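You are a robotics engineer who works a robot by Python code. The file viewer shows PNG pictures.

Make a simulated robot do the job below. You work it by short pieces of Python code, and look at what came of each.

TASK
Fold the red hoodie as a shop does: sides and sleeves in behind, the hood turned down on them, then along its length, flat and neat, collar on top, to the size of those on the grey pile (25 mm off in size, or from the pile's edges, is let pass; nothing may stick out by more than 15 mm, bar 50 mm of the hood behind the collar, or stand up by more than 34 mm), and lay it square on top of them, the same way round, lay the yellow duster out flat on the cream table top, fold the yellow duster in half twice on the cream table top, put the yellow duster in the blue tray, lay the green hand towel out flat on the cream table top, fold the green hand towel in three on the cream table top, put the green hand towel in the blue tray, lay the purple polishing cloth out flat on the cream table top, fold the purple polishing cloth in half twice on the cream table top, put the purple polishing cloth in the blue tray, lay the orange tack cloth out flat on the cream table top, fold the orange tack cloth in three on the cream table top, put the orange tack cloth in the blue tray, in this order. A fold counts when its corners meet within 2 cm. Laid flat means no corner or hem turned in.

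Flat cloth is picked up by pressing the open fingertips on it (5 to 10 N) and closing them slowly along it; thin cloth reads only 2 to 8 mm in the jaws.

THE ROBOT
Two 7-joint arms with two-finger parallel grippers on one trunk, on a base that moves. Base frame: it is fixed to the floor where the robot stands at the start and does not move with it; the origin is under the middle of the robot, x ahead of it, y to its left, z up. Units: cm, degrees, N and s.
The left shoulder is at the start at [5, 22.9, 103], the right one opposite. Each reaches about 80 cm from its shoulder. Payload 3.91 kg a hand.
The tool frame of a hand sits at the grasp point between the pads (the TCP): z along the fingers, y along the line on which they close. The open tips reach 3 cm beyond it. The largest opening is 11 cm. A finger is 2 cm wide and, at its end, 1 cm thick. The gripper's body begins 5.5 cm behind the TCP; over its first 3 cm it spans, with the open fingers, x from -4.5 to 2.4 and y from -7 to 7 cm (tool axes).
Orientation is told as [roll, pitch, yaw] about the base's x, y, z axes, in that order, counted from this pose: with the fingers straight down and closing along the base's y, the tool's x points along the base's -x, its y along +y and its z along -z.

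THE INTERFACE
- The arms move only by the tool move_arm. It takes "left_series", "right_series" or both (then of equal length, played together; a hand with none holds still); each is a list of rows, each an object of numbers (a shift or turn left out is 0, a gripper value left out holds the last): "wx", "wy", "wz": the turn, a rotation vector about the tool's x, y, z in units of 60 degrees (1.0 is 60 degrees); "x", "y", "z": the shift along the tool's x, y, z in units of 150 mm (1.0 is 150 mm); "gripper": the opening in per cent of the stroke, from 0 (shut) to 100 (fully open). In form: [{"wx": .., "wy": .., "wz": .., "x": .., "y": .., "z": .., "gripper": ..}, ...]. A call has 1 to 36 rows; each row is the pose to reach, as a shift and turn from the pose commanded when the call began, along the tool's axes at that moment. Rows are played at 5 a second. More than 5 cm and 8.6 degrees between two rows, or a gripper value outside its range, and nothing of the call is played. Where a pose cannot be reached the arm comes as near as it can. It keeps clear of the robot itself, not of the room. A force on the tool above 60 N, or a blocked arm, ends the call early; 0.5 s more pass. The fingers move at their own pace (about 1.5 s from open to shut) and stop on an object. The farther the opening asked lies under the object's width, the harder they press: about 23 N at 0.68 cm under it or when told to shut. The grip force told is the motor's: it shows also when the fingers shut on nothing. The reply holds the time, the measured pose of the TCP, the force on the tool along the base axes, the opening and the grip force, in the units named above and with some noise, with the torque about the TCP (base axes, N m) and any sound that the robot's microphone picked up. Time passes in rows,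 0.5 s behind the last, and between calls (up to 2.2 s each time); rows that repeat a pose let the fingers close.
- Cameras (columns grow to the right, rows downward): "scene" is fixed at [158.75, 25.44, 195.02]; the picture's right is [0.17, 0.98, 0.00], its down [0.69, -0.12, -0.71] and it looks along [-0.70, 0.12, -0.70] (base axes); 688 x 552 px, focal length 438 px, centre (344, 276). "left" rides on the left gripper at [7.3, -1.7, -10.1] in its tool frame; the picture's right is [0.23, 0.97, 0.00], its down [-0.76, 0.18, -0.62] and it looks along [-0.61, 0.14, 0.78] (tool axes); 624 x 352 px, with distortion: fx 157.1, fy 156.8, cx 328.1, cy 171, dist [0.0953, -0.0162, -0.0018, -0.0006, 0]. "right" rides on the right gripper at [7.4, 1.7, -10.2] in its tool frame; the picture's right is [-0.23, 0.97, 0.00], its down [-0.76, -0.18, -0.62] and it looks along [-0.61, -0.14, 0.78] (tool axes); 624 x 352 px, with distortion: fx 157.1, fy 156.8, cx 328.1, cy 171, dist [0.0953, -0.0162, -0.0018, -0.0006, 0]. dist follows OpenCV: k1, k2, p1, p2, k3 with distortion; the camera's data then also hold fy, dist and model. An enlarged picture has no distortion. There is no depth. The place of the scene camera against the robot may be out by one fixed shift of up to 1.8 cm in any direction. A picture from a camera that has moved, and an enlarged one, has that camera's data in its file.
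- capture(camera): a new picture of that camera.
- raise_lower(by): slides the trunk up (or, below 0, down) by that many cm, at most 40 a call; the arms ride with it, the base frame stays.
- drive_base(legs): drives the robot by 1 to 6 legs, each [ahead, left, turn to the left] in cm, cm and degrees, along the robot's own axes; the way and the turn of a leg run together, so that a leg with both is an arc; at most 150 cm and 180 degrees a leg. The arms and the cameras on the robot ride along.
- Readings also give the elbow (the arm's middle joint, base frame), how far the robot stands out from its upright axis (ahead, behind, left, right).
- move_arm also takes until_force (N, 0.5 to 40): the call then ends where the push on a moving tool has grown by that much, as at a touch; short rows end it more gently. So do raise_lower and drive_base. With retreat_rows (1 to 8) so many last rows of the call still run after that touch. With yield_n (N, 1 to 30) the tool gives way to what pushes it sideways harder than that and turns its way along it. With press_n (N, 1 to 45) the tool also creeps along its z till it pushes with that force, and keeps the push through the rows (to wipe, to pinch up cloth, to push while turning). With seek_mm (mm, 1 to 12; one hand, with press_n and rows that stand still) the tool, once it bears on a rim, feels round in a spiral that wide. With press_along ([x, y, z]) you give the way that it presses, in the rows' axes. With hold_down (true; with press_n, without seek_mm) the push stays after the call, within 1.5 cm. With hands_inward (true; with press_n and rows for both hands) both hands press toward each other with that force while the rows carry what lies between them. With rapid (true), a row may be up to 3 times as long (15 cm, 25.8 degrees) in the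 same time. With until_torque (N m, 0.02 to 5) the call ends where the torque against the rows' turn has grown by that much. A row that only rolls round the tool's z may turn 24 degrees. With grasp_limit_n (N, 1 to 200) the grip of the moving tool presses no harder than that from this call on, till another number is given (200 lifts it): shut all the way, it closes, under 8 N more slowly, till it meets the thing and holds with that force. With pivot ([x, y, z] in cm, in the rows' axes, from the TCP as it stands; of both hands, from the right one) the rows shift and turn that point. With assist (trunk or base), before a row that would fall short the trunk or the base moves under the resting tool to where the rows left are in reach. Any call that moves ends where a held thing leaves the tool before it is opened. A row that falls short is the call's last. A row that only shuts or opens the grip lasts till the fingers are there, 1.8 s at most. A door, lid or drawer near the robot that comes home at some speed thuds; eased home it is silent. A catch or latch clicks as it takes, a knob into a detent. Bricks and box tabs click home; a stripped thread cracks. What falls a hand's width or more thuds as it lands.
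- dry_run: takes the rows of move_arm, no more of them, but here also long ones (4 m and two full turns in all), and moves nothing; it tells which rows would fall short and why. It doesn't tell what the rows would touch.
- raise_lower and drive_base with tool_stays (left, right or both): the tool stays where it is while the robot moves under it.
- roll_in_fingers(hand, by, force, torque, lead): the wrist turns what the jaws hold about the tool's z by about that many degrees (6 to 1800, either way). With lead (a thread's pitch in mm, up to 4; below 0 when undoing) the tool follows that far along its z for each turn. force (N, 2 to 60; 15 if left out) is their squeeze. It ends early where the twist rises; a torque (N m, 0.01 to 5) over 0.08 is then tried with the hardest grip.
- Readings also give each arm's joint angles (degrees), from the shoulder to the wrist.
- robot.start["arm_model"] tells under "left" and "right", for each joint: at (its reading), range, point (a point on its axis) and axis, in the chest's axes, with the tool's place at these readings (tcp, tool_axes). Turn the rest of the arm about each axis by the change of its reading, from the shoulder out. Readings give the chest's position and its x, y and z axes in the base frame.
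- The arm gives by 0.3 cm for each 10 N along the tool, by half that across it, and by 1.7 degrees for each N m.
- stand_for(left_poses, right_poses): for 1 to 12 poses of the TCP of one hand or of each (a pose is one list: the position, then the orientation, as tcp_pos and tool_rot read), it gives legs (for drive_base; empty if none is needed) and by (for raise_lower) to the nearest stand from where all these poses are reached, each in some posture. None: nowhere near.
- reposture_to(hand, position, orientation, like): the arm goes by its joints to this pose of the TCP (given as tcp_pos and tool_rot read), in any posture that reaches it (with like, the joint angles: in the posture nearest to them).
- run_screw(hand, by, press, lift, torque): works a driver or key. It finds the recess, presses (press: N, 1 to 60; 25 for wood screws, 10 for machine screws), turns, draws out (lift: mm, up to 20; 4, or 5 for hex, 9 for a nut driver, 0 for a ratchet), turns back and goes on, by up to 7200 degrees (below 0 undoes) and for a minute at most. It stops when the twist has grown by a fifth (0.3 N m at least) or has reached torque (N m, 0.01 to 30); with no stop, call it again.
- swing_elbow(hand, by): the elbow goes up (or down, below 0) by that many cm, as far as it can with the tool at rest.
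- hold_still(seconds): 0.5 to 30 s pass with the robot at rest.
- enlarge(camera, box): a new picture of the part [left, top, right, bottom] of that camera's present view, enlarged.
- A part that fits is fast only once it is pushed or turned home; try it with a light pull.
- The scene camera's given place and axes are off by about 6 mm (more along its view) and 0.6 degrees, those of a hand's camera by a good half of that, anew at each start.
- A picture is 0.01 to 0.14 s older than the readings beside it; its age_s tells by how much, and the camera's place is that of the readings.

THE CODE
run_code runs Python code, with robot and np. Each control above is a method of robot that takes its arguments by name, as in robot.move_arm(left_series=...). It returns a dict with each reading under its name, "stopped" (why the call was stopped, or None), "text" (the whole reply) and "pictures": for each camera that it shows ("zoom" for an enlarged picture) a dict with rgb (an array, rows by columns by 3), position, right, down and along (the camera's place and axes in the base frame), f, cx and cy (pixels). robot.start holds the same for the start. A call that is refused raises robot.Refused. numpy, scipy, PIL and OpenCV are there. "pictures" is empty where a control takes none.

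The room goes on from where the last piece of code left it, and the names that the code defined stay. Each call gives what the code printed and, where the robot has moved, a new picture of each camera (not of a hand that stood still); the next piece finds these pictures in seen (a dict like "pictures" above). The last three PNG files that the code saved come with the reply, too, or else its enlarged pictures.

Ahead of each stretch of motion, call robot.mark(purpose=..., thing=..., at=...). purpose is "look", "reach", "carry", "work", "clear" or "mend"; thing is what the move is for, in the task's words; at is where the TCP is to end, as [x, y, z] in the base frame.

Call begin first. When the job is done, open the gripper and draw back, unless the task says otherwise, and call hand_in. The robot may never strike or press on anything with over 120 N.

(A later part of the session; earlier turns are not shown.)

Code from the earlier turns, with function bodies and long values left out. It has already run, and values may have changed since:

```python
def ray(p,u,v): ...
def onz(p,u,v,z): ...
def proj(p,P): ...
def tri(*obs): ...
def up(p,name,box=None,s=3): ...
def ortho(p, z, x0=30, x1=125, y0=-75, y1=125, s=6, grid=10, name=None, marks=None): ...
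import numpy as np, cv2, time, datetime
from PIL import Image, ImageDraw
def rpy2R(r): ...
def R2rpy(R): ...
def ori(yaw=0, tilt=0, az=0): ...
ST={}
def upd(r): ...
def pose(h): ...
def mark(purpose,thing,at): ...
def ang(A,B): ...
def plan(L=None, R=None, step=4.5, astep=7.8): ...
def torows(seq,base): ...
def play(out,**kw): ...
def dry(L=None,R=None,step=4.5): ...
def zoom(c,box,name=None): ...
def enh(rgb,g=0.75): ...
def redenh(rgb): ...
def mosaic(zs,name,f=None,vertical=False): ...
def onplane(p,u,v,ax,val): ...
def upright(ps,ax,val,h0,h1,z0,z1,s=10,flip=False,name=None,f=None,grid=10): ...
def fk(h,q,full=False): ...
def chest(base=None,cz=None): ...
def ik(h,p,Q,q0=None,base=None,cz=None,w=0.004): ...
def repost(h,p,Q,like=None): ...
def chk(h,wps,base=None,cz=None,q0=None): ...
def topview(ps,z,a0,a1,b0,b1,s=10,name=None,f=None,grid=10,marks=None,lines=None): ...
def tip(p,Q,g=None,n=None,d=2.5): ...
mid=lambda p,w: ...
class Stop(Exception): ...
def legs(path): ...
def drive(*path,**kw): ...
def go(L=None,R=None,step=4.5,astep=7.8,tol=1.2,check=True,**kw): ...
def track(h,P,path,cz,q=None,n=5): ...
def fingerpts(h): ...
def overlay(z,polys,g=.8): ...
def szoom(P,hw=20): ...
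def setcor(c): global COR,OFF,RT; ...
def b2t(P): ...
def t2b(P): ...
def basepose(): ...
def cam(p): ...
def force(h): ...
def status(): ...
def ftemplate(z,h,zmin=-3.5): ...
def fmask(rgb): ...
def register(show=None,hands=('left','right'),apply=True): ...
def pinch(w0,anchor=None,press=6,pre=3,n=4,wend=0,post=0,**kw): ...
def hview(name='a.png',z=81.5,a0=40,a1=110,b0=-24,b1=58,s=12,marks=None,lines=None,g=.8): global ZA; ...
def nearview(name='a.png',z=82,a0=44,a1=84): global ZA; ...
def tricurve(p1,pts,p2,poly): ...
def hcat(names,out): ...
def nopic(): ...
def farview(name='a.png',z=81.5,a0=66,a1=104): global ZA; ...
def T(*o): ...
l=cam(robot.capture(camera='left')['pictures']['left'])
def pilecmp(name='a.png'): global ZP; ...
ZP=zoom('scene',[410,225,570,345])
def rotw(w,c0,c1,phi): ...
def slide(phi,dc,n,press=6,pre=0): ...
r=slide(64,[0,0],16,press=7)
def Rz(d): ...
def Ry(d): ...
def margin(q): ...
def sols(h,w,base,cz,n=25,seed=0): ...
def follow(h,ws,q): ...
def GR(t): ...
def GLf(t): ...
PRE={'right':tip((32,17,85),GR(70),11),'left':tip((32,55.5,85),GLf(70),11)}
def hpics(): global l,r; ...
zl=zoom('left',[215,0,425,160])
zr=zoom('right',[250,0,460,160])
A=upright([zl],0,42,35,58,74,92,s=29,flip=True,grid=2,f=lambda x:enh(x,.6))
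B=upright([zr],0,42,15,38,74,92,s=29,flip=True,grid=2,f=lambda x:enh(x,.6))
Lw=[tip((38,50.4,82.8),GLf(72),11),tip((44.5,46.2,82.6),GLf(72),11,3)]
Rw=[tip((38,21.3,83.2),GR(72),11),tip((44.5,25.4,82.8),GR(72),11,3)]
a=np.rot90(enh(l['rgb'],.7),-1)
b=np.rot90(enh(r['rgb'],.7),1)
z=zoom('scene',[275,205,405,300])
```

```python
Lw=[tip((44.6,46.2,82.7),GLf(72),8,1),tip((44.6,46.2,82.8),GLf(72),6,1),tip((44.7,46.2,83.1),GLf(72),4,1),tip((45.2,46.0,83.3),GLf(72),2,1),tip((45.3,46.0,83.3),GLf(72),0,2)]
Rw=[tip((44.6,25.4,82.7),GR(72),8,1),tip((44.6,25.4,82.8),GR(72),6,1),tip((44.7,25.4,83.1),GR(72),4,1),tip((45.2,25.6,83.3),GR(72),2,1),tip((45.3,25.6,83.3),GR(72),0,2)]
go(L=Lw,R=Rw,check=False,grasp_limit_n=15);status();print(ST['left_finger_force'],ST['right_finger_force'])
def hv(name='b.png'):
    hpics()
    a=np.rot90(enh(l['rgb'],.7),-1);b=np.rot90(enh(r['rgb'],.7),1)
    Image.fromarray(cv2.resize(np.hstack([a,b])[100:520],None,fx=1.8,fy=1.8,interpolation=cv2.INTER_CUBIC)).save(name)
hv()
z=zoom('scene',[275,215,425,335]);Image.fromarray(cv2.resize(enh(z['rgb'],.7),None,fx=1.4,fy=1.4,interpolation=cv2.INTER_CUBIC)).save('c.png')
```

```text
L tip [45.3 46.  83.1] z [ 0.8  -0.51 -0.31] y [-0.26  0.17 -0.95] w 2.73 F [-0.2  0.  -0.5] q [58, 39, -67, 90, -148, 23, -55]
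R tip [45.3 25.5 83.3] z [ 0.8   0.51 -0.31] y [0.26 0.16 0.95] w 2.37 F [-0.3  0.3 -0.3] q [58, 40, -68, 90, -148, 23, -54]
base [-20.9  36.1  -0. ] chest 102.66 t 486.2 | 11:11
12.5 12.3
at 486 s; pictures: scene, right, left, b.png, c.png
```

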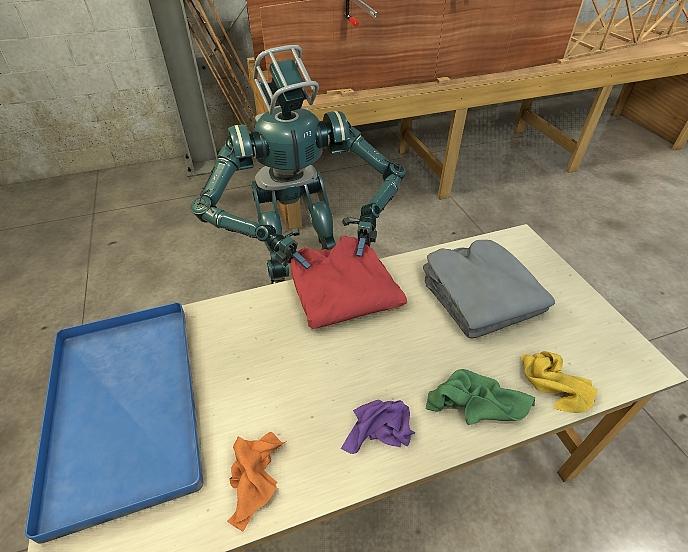

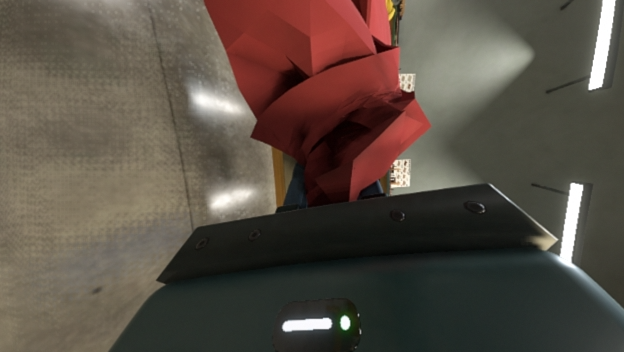

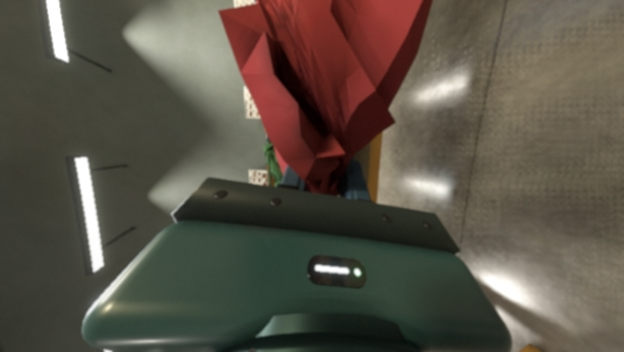

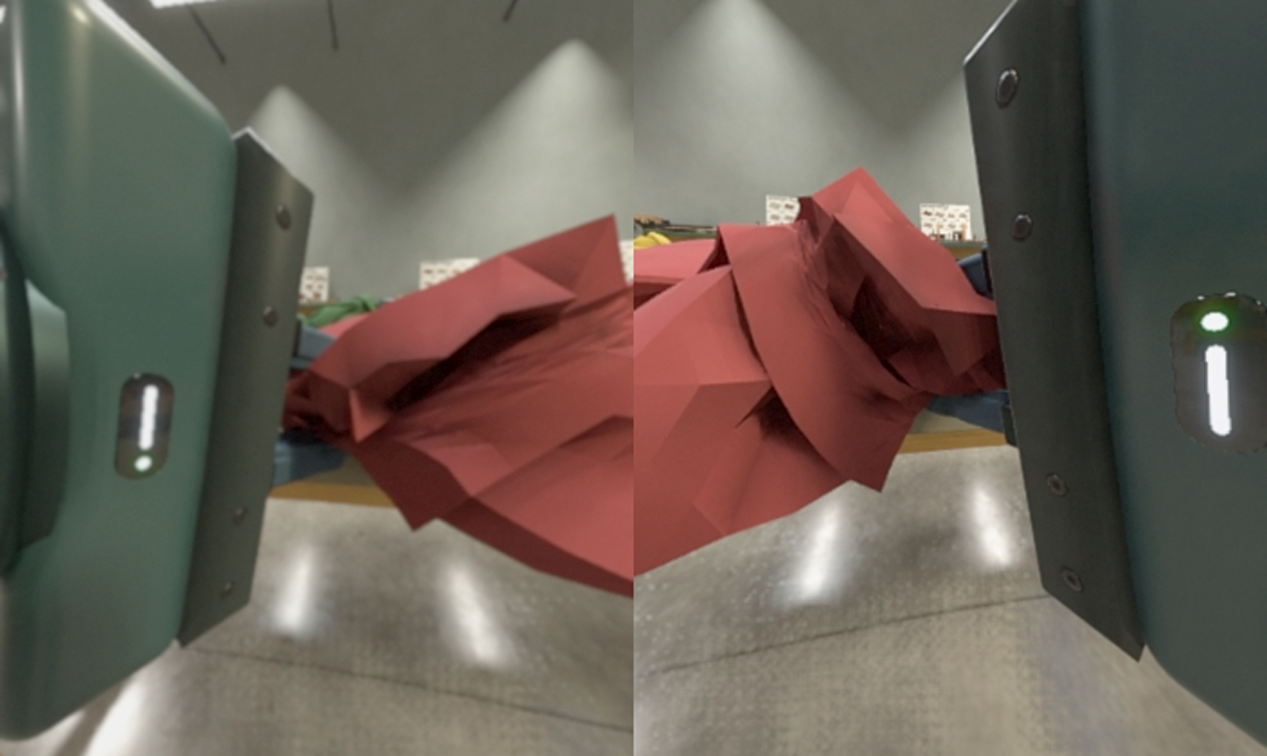

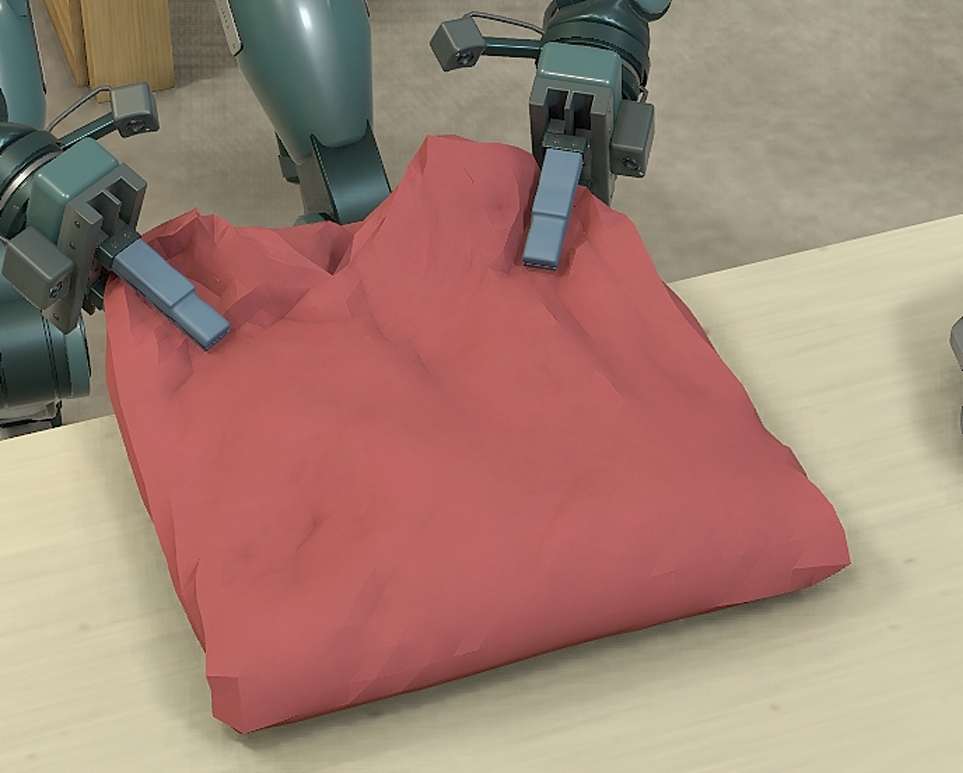

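```python
mark('carry','red hoodie',[63,93,93])
Lw=[tip((47,46.3,92),GLf(60)),tip((50,46.5,104),GLf(46))]
Rw=[tip((47,25.2,92),GR(60)),tip((50,25.0,104),GR(46))]
go(L=Lw,R=Rw,check=False,step=2.5);status()
hv()
z=zoom('scene',[275,185,425,325]);Image.fromarray(cv2.resize(enh(z['rgb'],.7),None,fx=1.4,fy=1.4,interpolation=cv2.INTER_CUBIC)).save('c.png')
```

```text
L tip [ 50.3  46.5 104.2] z [ 0.59 -0.51 -0.63] y [-0.65  0.16 -0.74] w 2.68 F [ 0.3 -0.  -2.9] q [95, 24, -67, 56, -92, 63, -82]
R tip [ 50.   25.1 104. ] z [ 0.59  0.5  -0.63] y [0.65 0.17 0.74] w 2.29 F [ 0.3  0.7 -1.7] q [96, 26, -70, 58, -90, 62, -82]
base [-20.9  36.1  -0. ] chest 102.73 t 488.6 | 11:12
at 490 s; pictures: scene, right, left, b.png, c.png
```

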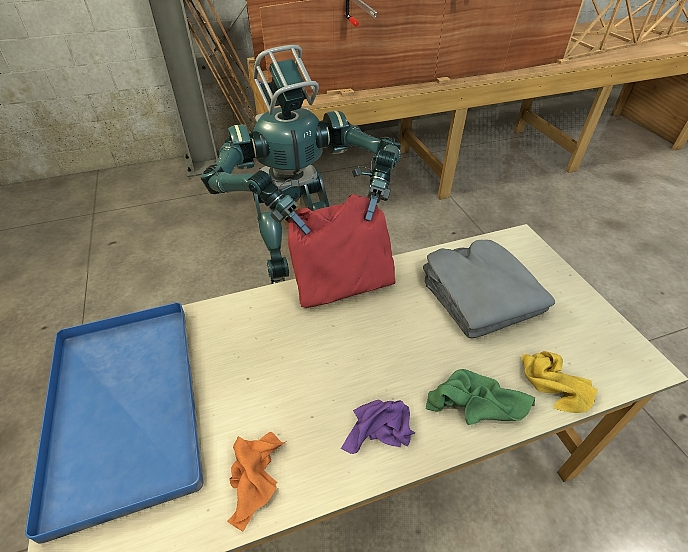

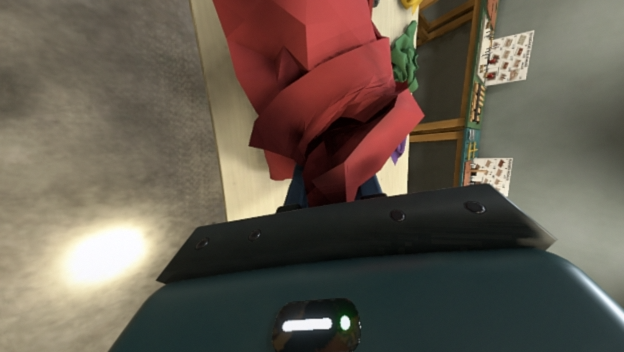

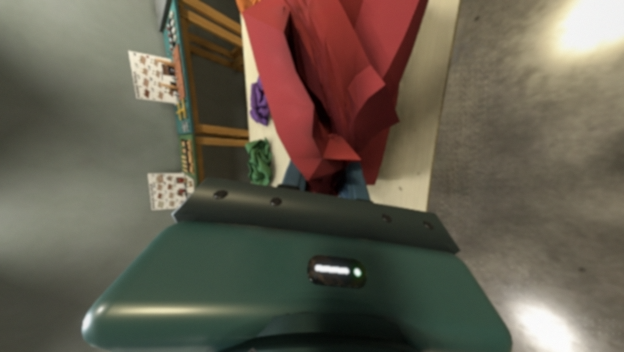

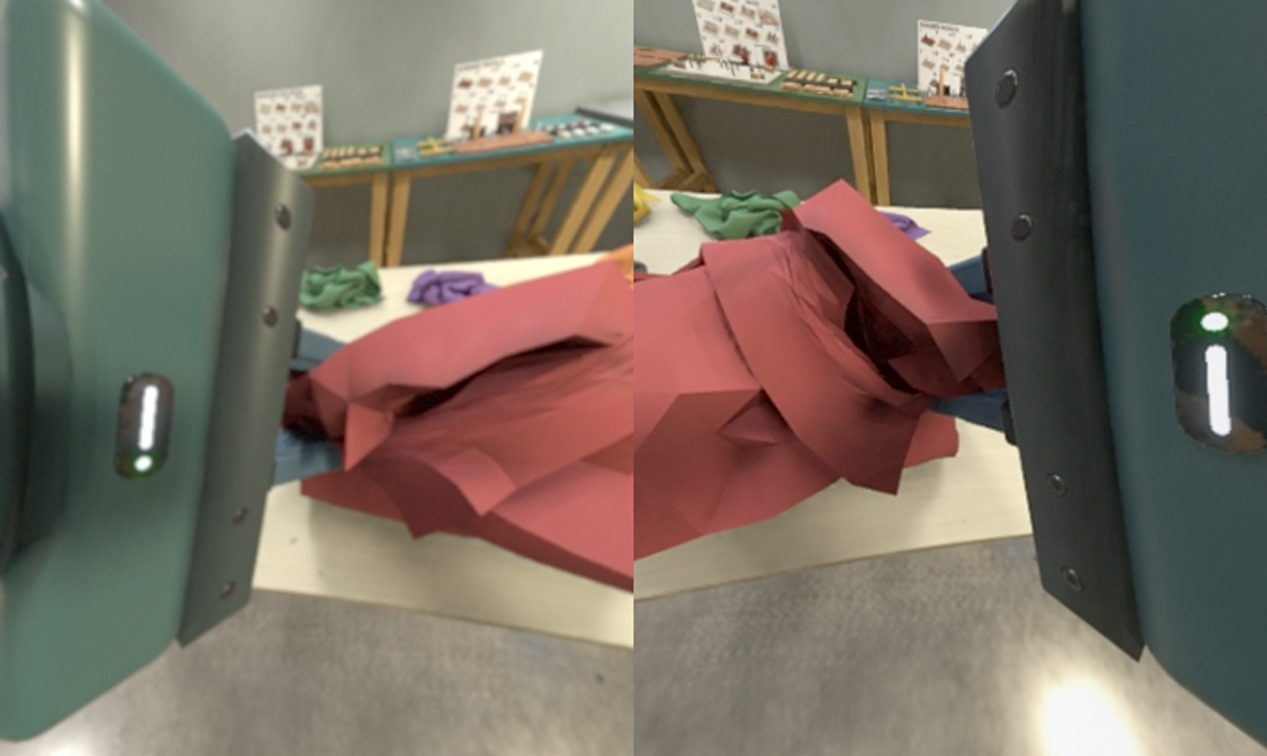

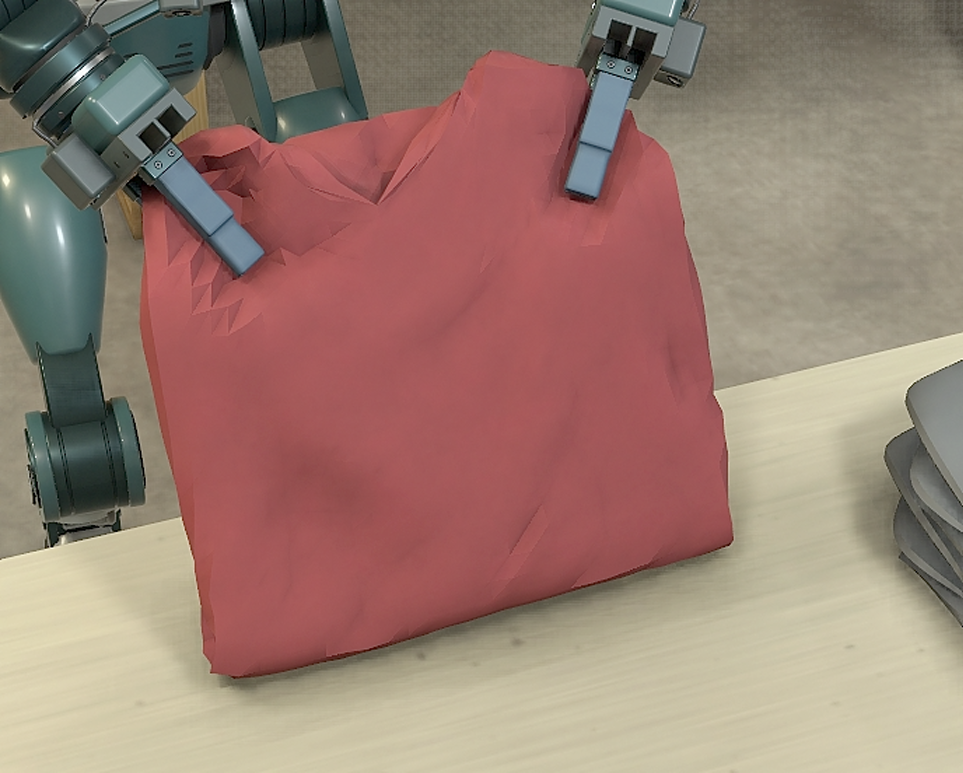

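```python
upd(robot.raise_lower(by=18.5));status()
drive([11,82.2,0]);status()
register()
z=zoom('scene',[410,150,610,350]);Image.fromarray(cv2.resize(enh(z['rgb'],.7),None,fx=1.5,fy=1.5,interpolation=cv2.INTER_CUBIC)).save('c.png')
hv()
```

```text
L tip [ 50.2  46.6 122.4] z [ 0.59 -0.51 -0.63] y [-0.65  0.16 -0.74] w 2.69 F [ 0.3 -0.8 -2.5] q [96, 24, -68, 57, -91, 63, -82]
R tip [ 50.2  25.  122.4] z [ 0.59  0.5  -0.63] y [0.65 0.17 0.74] w 2.29 F [ 0.4  1.1 -2.5] q [96, 26, -70, 58, -90, 62, -82]
base [-20.9  36.1  -0. ] chest 121.22 t 492.8 | 11:14
L tip [ 82.2  92.6 122.4] z [ 0.59 -0.51 -0.63] y [-0.65  0.16 -0.74] w 2.68 F [-0.3 -0.9 -3.4] q [96, 24, -68, 57, -91, 63, -82]
R tip [ 82.   71.3 122.4] z [ 0.59  0.5  -0.63] y [0.65 0.16 0.74] w 2.29 F [-0.2  0.9 -3.2] q [96, 26, -70, 58, -90, 62, -82]
base [11.  82.6  0.2] chest 121.14 t 497.9 | 11:16
left score 0.47 shift [-0.74  2.71]
right score 0.35 shift [0.   0.97]
COR [ 0.19 -0.41  1.8 ]
at 498 s; pictures: scene, right, left, c.png, b.png
```

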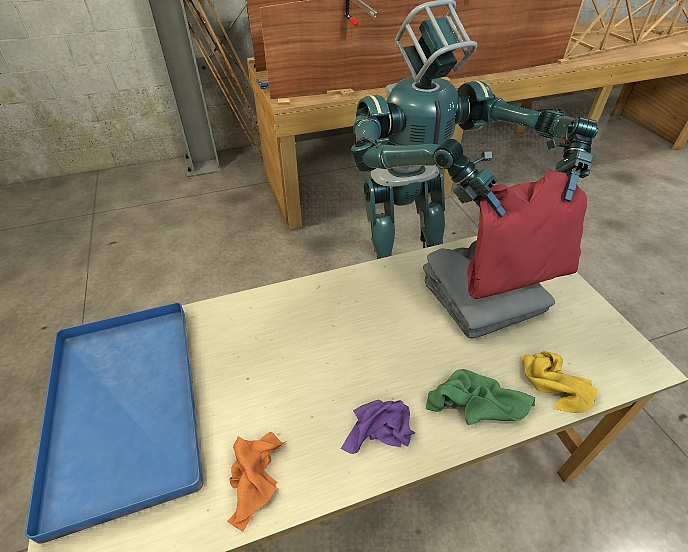

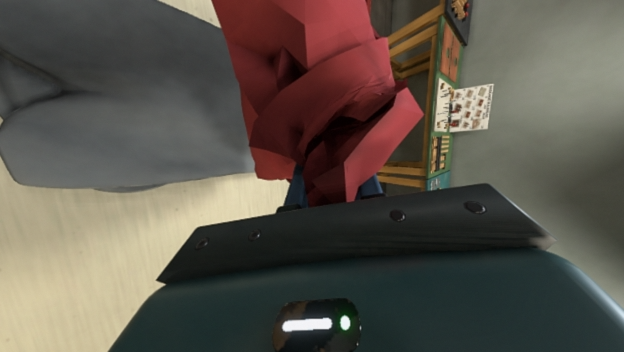

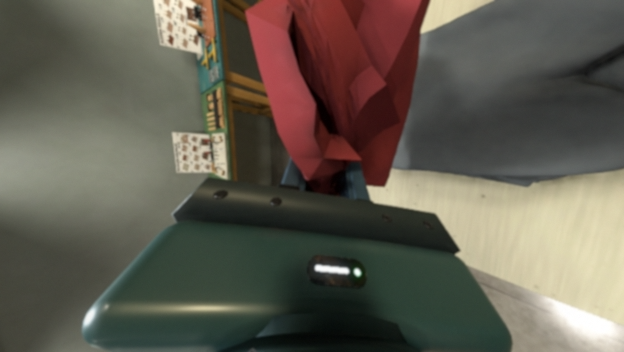

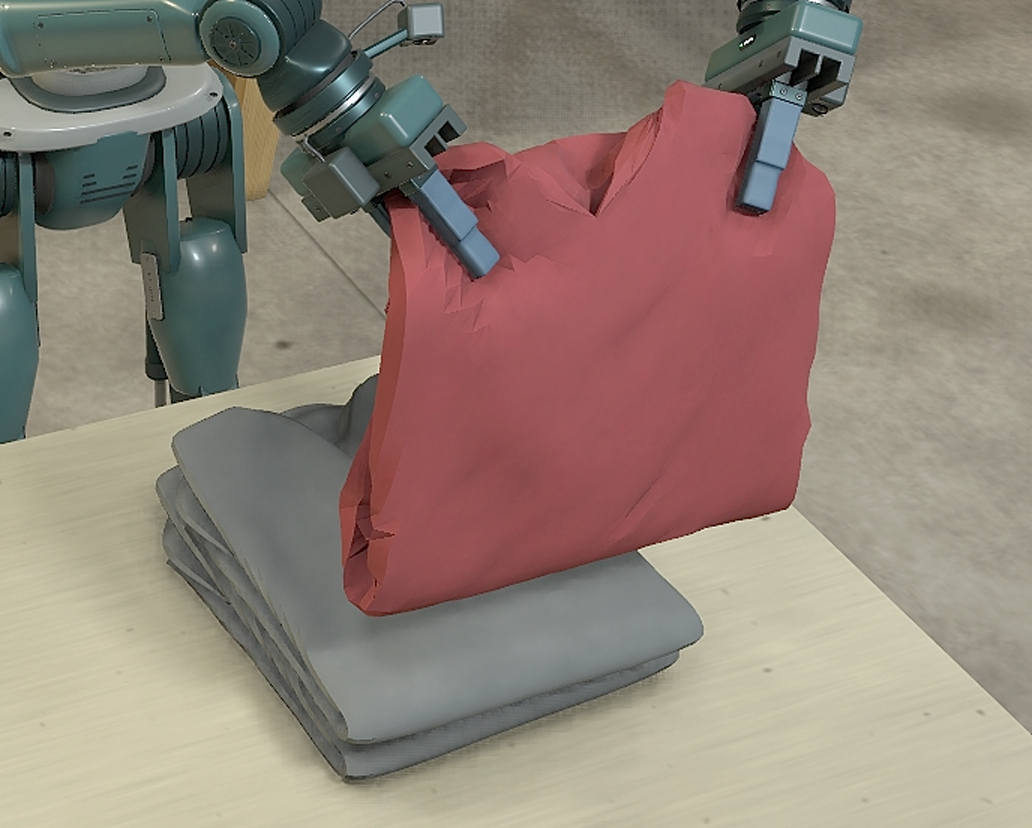

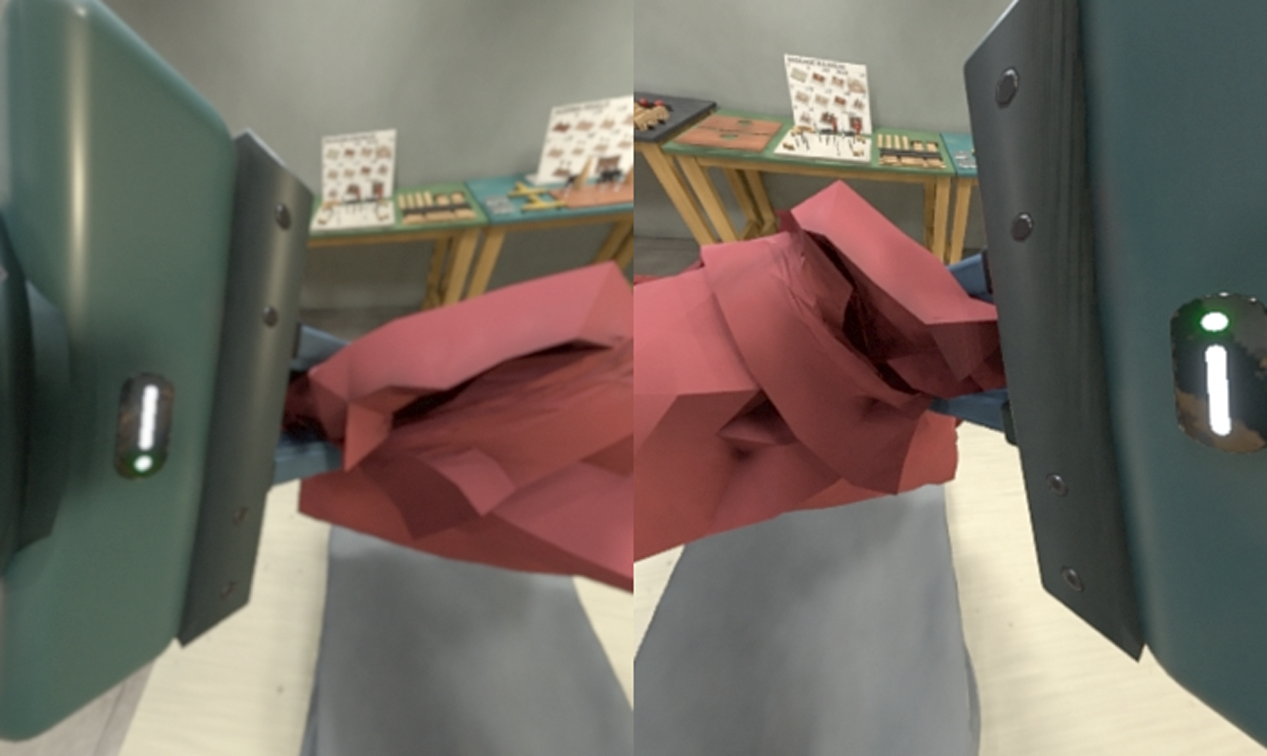

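```python
setcor([-0.89,-0.84,0.81])
def ftemplate1(z,h,zmin=-4.5):
    p,Q=pose(h);w=ST[h+'_width']/2;T=np.zeros(z['rgb'].shape[:2],np.uint8)
    s=1 if Q[2,1]>0 else -1
    for z0,z1,t,xw in((1,2.95,0.95,.9),(zmin,1,1.55,.95)):
        pts=[p+Q@[x,s*(w+y),zz] for x in(-xw,xw) for y in(0,t) for zz in(z0,z1)]
        cv2.fillConvexPoly(T,cv2.convexHull(proj(z,pts).round().astype(np.int32)),1)
    return T
ft2=ftemplate;ftemplate=ftemplate1
register(show='b.png',apply=False)
ftemplate=ft2
hpics()
A=topview([l],87,44,100,58,108,s=12,name='t1.png',grid=5);B=topview([r],87,44,100,58,108,s=12,name='t2.png',grid=5)
Image.fromarray(np.hstack([np.array(Image.open('t1.png')),np.array(Image.open('t2.png'))])).save('a.png');print(l['position'],r['position'])
```

```text
left score 0.78 shift [0.04 1.44]
right score 0.67 shift [0.07 1.17]
COR [-0.89 -0.84  0.81]
[ 72.37352407  92.48363602 133.38      ] [ 71.98621791  71.50300701 133.4       ]
at 498 s; pictures: t1.png, t2.png, a.png
```

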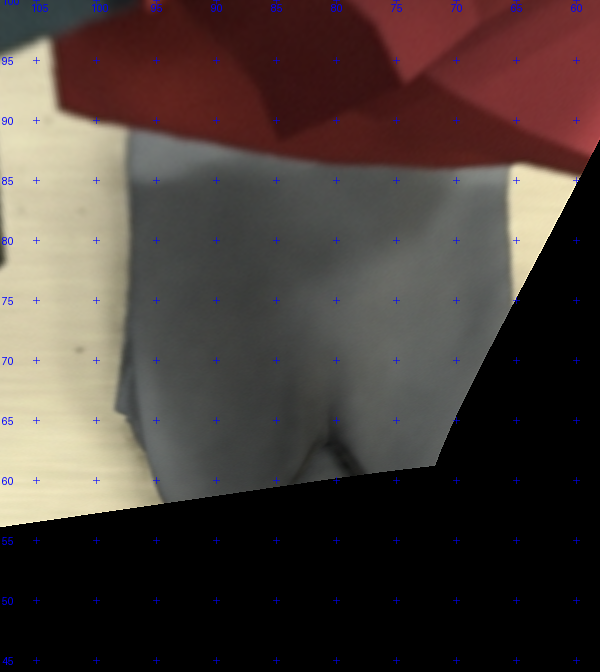

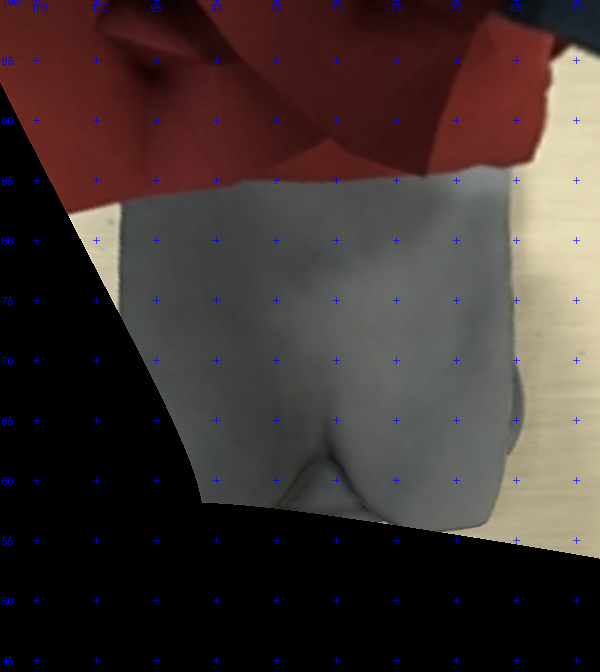

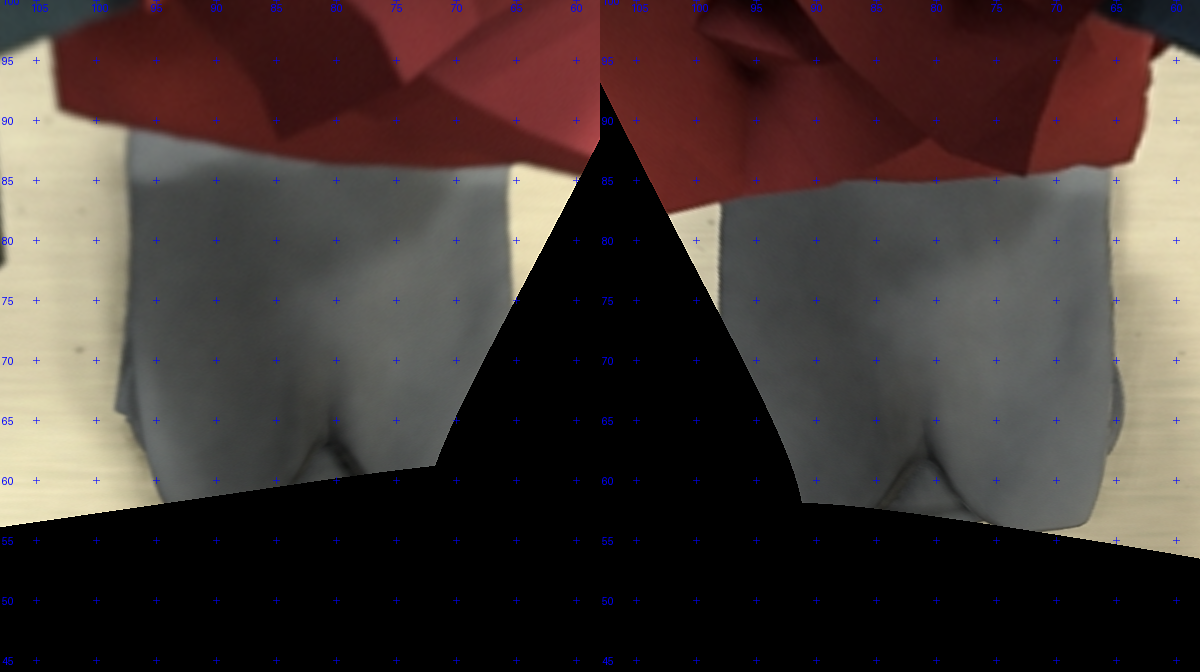

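```python
def both(a,bc,z,t,hw=10.8,g=None,n=None): return tip((a,bc+hw,z),GLf(t),g,n),tip((a,bc-hw,z),GR(t),g,n)
W=[both(87.5,80.8,118,46),both(88,80.8,114.5,46),both(80.5,80.9,109.8,50),both(73.5,81.1,103.3,55),both(68.5,81.4,97.5,60)]
Wend=[both(64.8,81.6,93,65),both(58,81.6,96,65,15)]
dry(L=[w[0] for w in W+Wend],R=[w[1] for w in W+Wend])
go(L=[w[0] for w in W],R=[w[1] for w in W],check=False,step=2.2);status()
hv()
z=zoom('scene',[410,205,580,345]);Image.fromarray(cv2.resize(enh(z['rgb'],.7),None,fx=1.6,fy=1.6,interpolation=cv2.INTER_CUBIC)).save('c.png')
```

```text
dry 14 rows: every row is in reach
L tip [68.6 92.3 97.7] z [ 0.72 -0.5  -0.47] y [-0.46  0.16 -0.88] w 2.66 F [ 0.8 -2.  -1.5] q [56, 48, -72, 107, -149, 34, -42]
R tip [68.4 70.6 97.5] z [ 0.72  0.5  -0.47] y [0.45 0.17 0.88] w 2.29 F [ 0.3  1.2 -0.7] q [55, 51, -72, 108, -147, 32, -44]
base [11.  82.6  0.2] chest 121.14 t 502.4 | 11:18
at 503 s; pictures: scene, right, left, b.png, c.png
```

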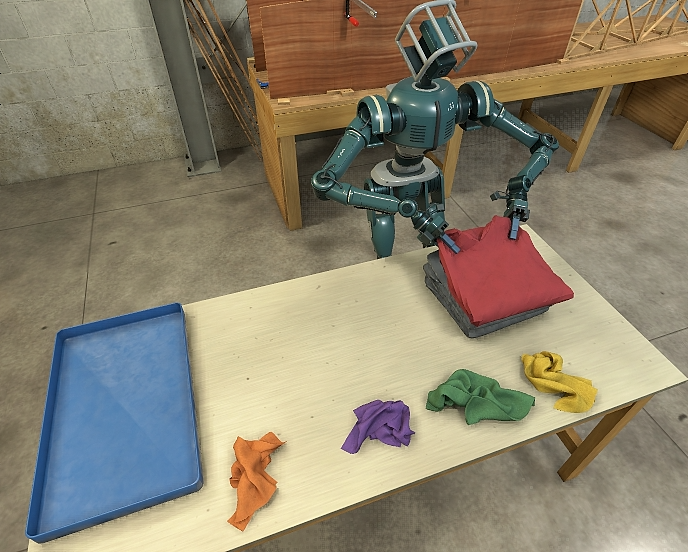

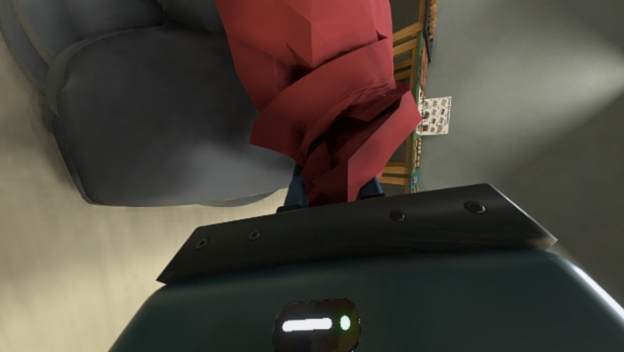

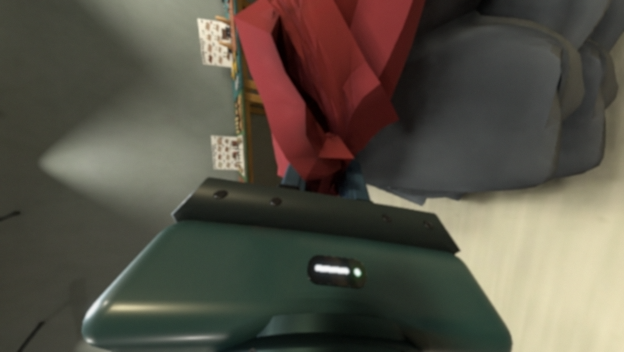

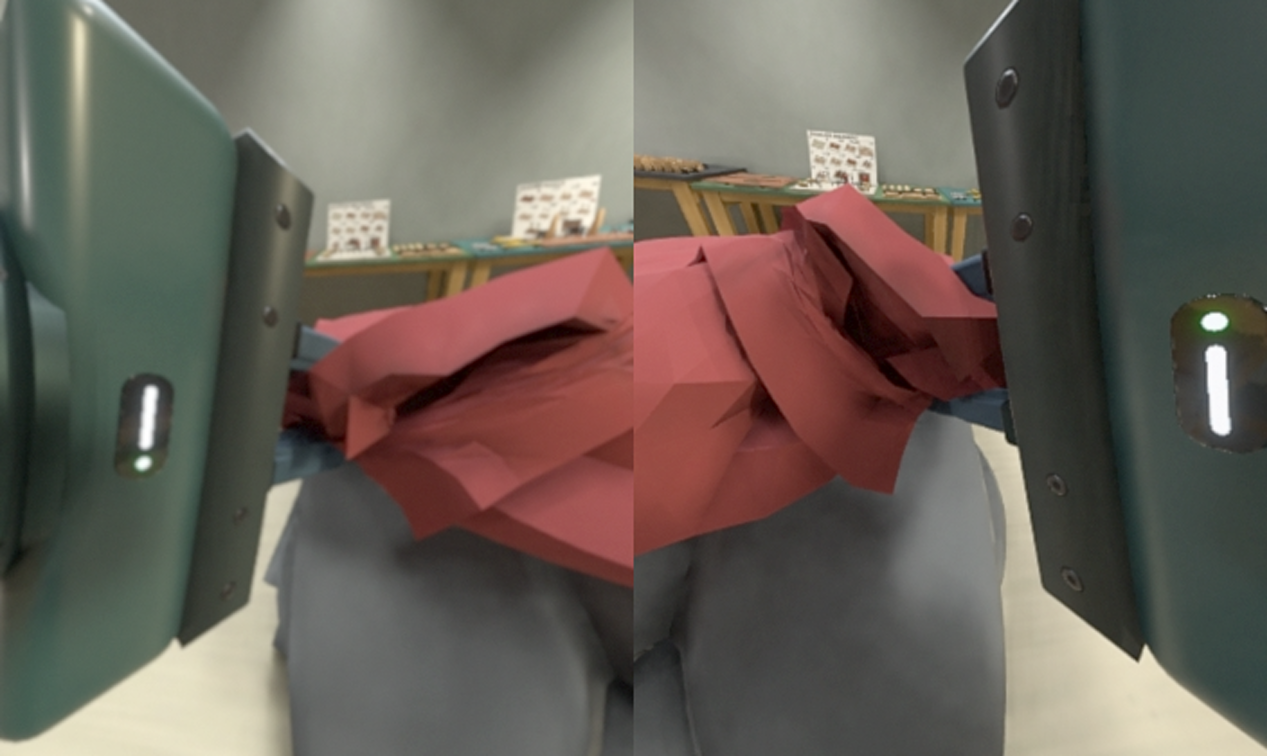

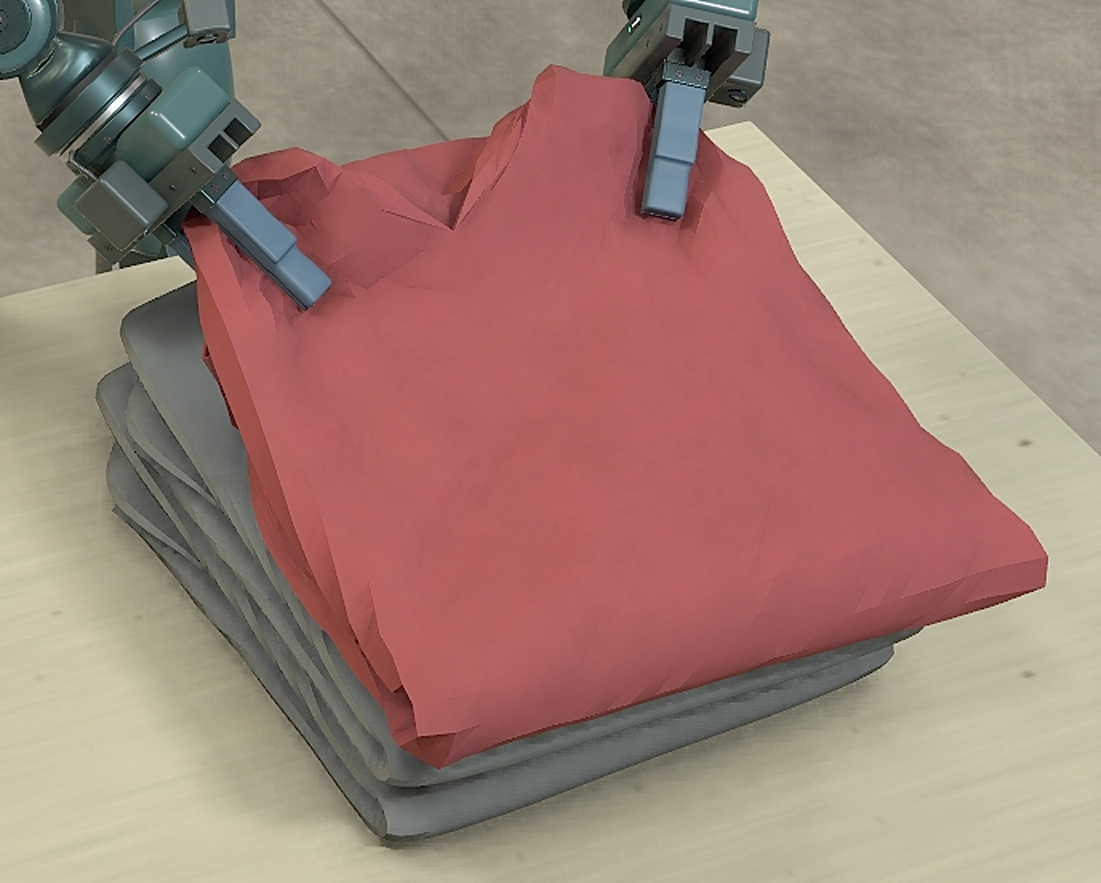

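```python
for nm,(u,v),zz in (('hoodie R nose',(440,768),89),('hoodie R top',(417,736),91.5),('hoodie R low',(395,740),88),('hoodie L nose',(1046,586),89),('hoodie L top',(1046,555),91),('L low',(925,625),87.5),('grey R',(392,775),85.5),('grey R top',(385,745),87),('grey bottom R',(386,838),81.5)):
    print(nm,onz(z,u/1.6,v/1.6,zz).round(1))
for nm,(u,v),zz in (('grey R',(408,735),85.5),('grey L',(998,565),85.5),('bottom R',(405,800),81.5),('bottom L',(958,602),81.5)):
    print(nm,onz(ZP,u/1.6,v/1.6,zz).round(1))
topview([z],90,50,102,58,108,s=14,name='a.png',grid=5,f=lambda x:enh(x,.7));
```

```text
hoodie R nose [93.5 66.9 89. ]
hoodie R top [93.  65.3 91.5]
hoodie R low [90.6 66.3 88. ]
hoodie L nose [ 93.2 103.1  89. ]
hoodie L top [ 92.7 102.6  91. ]
L low [92.4 96.7 87.5]
grey R [90.9 66.5 85.5]
grey R top [90.  66.3 87. ]
grey bottom R [91.8 66.6 81.5]
grey R [90.7 66.4 85.5]
grey L [90.8 99.1 85.5]
bottom R [91.6 66.7 81.5]
bottom L [89.7 99.2 81.5]
at 503 s; pictures: a.png
```

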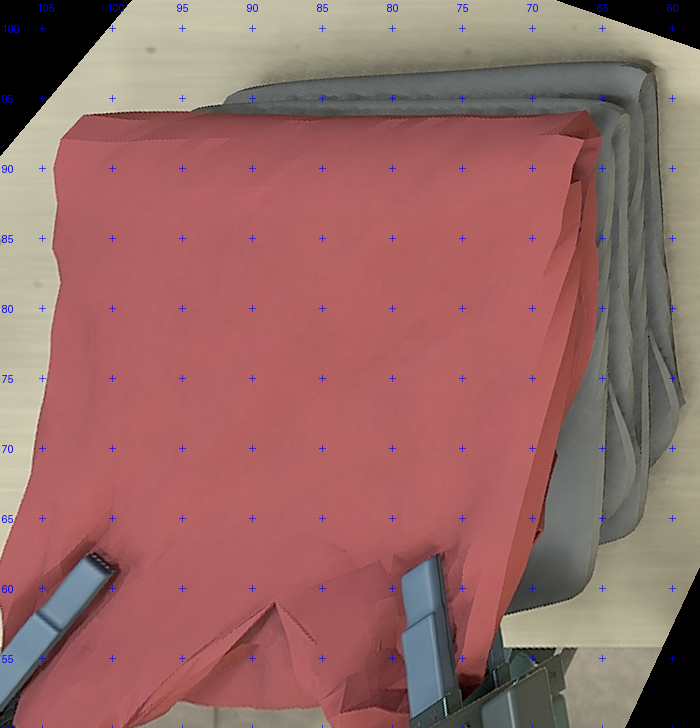

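```python
W=[both(66.3,80.6,96,63),both(65.3,80.8,93.3,66)]
go(L=[w[0] for w in W],R=[w[1] for w in W],check=False,step=1.5);status()
hv()
def pz(name='c.png'):
    global z
    z=zoom('scene',[410,205,580,345]);Image.fromarray(cv2.resize(enh(z['rgb'],.7),None,fx=1.6,fy=1.6,interpolation=cv2.INTER_CUBIC)).save(name)
pz()
```

```text
L tip [65.4 91.6 93.1] z [ 0.77 -0.5  -0.39] y [-0.36  0.16 -0.92] w 2.63 F [ 1.6 -0.1  0. ] q [29, 42, -52, 110, -164, 32, -52]
R tip [65.4 69.9 93.3] z [ 0.77  0.51 -0.39] y [0.36 0.16 0.92] w 2.29 F [0.9 0.8 0.4] q [34, 50, -58, 110, -165, 27, -43]
base [11.  82.6  0.2] chest 121.15 t 504.4 | 11:20
at 505 s; pictures: scene, right, left, b.png, c.png
```

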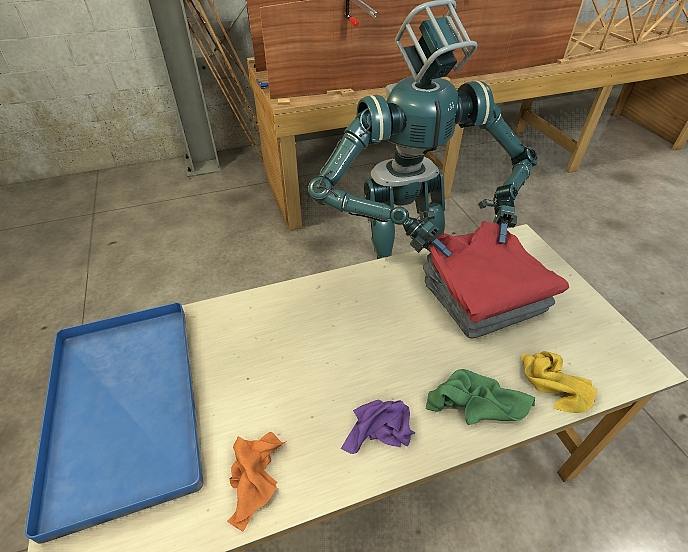

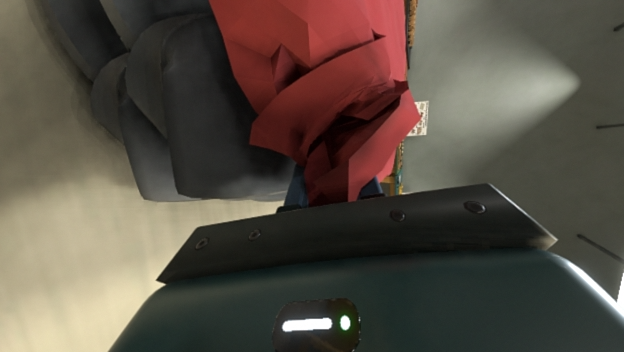

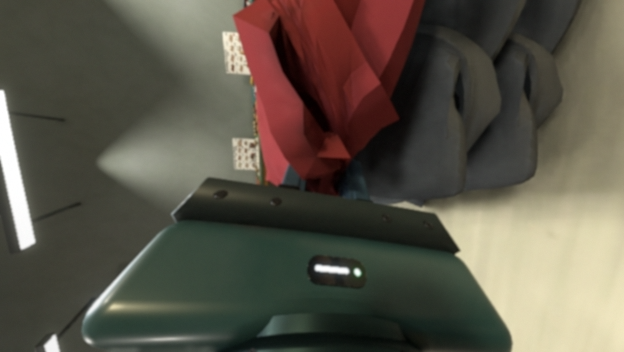

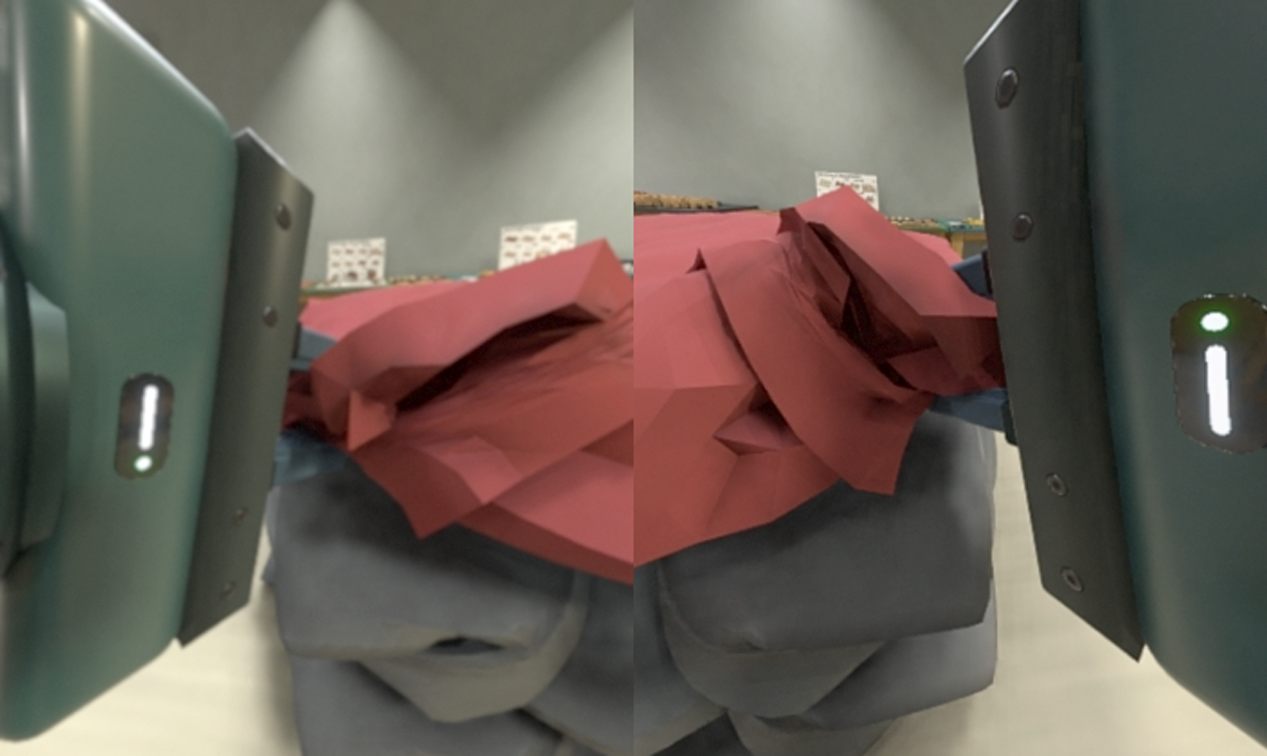

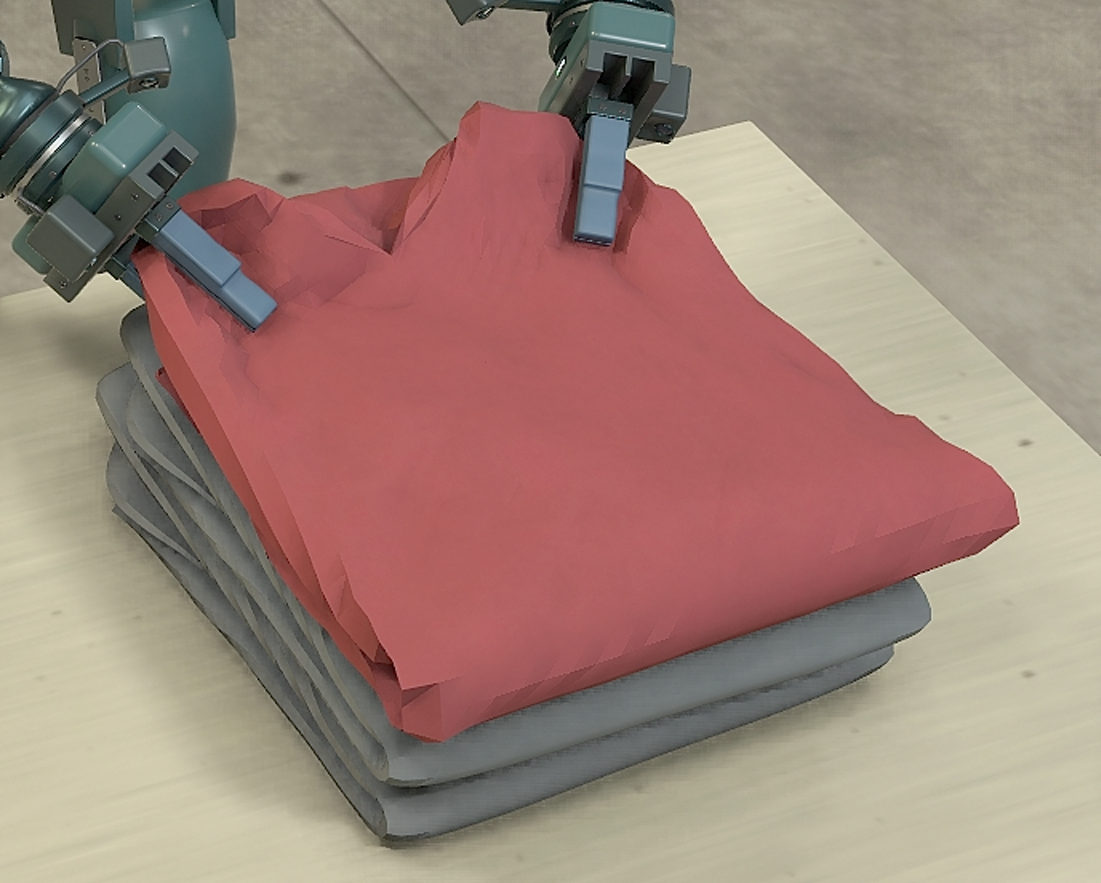

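```python
W=[both(65.3,80.8,91.2,68)]
r=go(L=[w[0] for w in W],R=[w[1] for w in W],check=False,step=.7,until_force=3);status()
pz();hpics()
A=upright([l],0,75,75,110,82,104,s=19,flip=True,grid=2,f=lambda x:enh(x,.7));B=upright([r],0,75,55,90,82,104,s=19,flip=True,grid=2,f=lambda x:enh(x,.7))
Image.fromarray(np.hstack([A,B])).save('a.png');print(l['position'],r['position'])
for zz in (89,91,93):
  print(zz,[onz(z,u/1.6,v/1.6,zz)[:2].round(1) for u,v in((440,740),(403,687),(1018,522),(1014,490))])
```

```text
STOPPED: stopped in row 4 (left hand): the force on the tool changed by as much as was asked; the commanded pose now lies on the row's line, as far along as the tool got
L tip [65.3 91.5 92.3] z [ 0.78 -0.5  -0.37] y [-0.33  0.16 -0.93] w 2.61 F [ 0.3 -1.3  1.6] q [23, 39, -46, 109, -164, 30, -57]
R tip [65.3 70.1 92.3] z [ 0.78  0.5  -0.37] y [0.34 0.17 0.93] w 2.27 F [ 0.8 -0.4  1.5] q [28, 47, -52, 109, -164, 26, -51]
base [11.  82.6  0.2] chest 121.22 t 506.8 | 11:21
[52.14428044 91.49925708 98.81      ] [52.03789194 70.22539562 99.08      ]
89 [array([92. , 67.8]), array([88.4, 67.9]), array([ 88.9, 104.8]), array([ 86.8, 106.2])]
91 [array([93.3, 66.5]), array([89.7, 66.6]), array([ 90.2, 102.8]), array([ 88.2, 104.2])]
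93 [array([94.6, 65.3]), array([91.1, 65.3]), array([ 91.6, 100.9]), array([ 89.6, 102.2])]
at 508 s; pictures: scene, right, left, c.png, a.png
```

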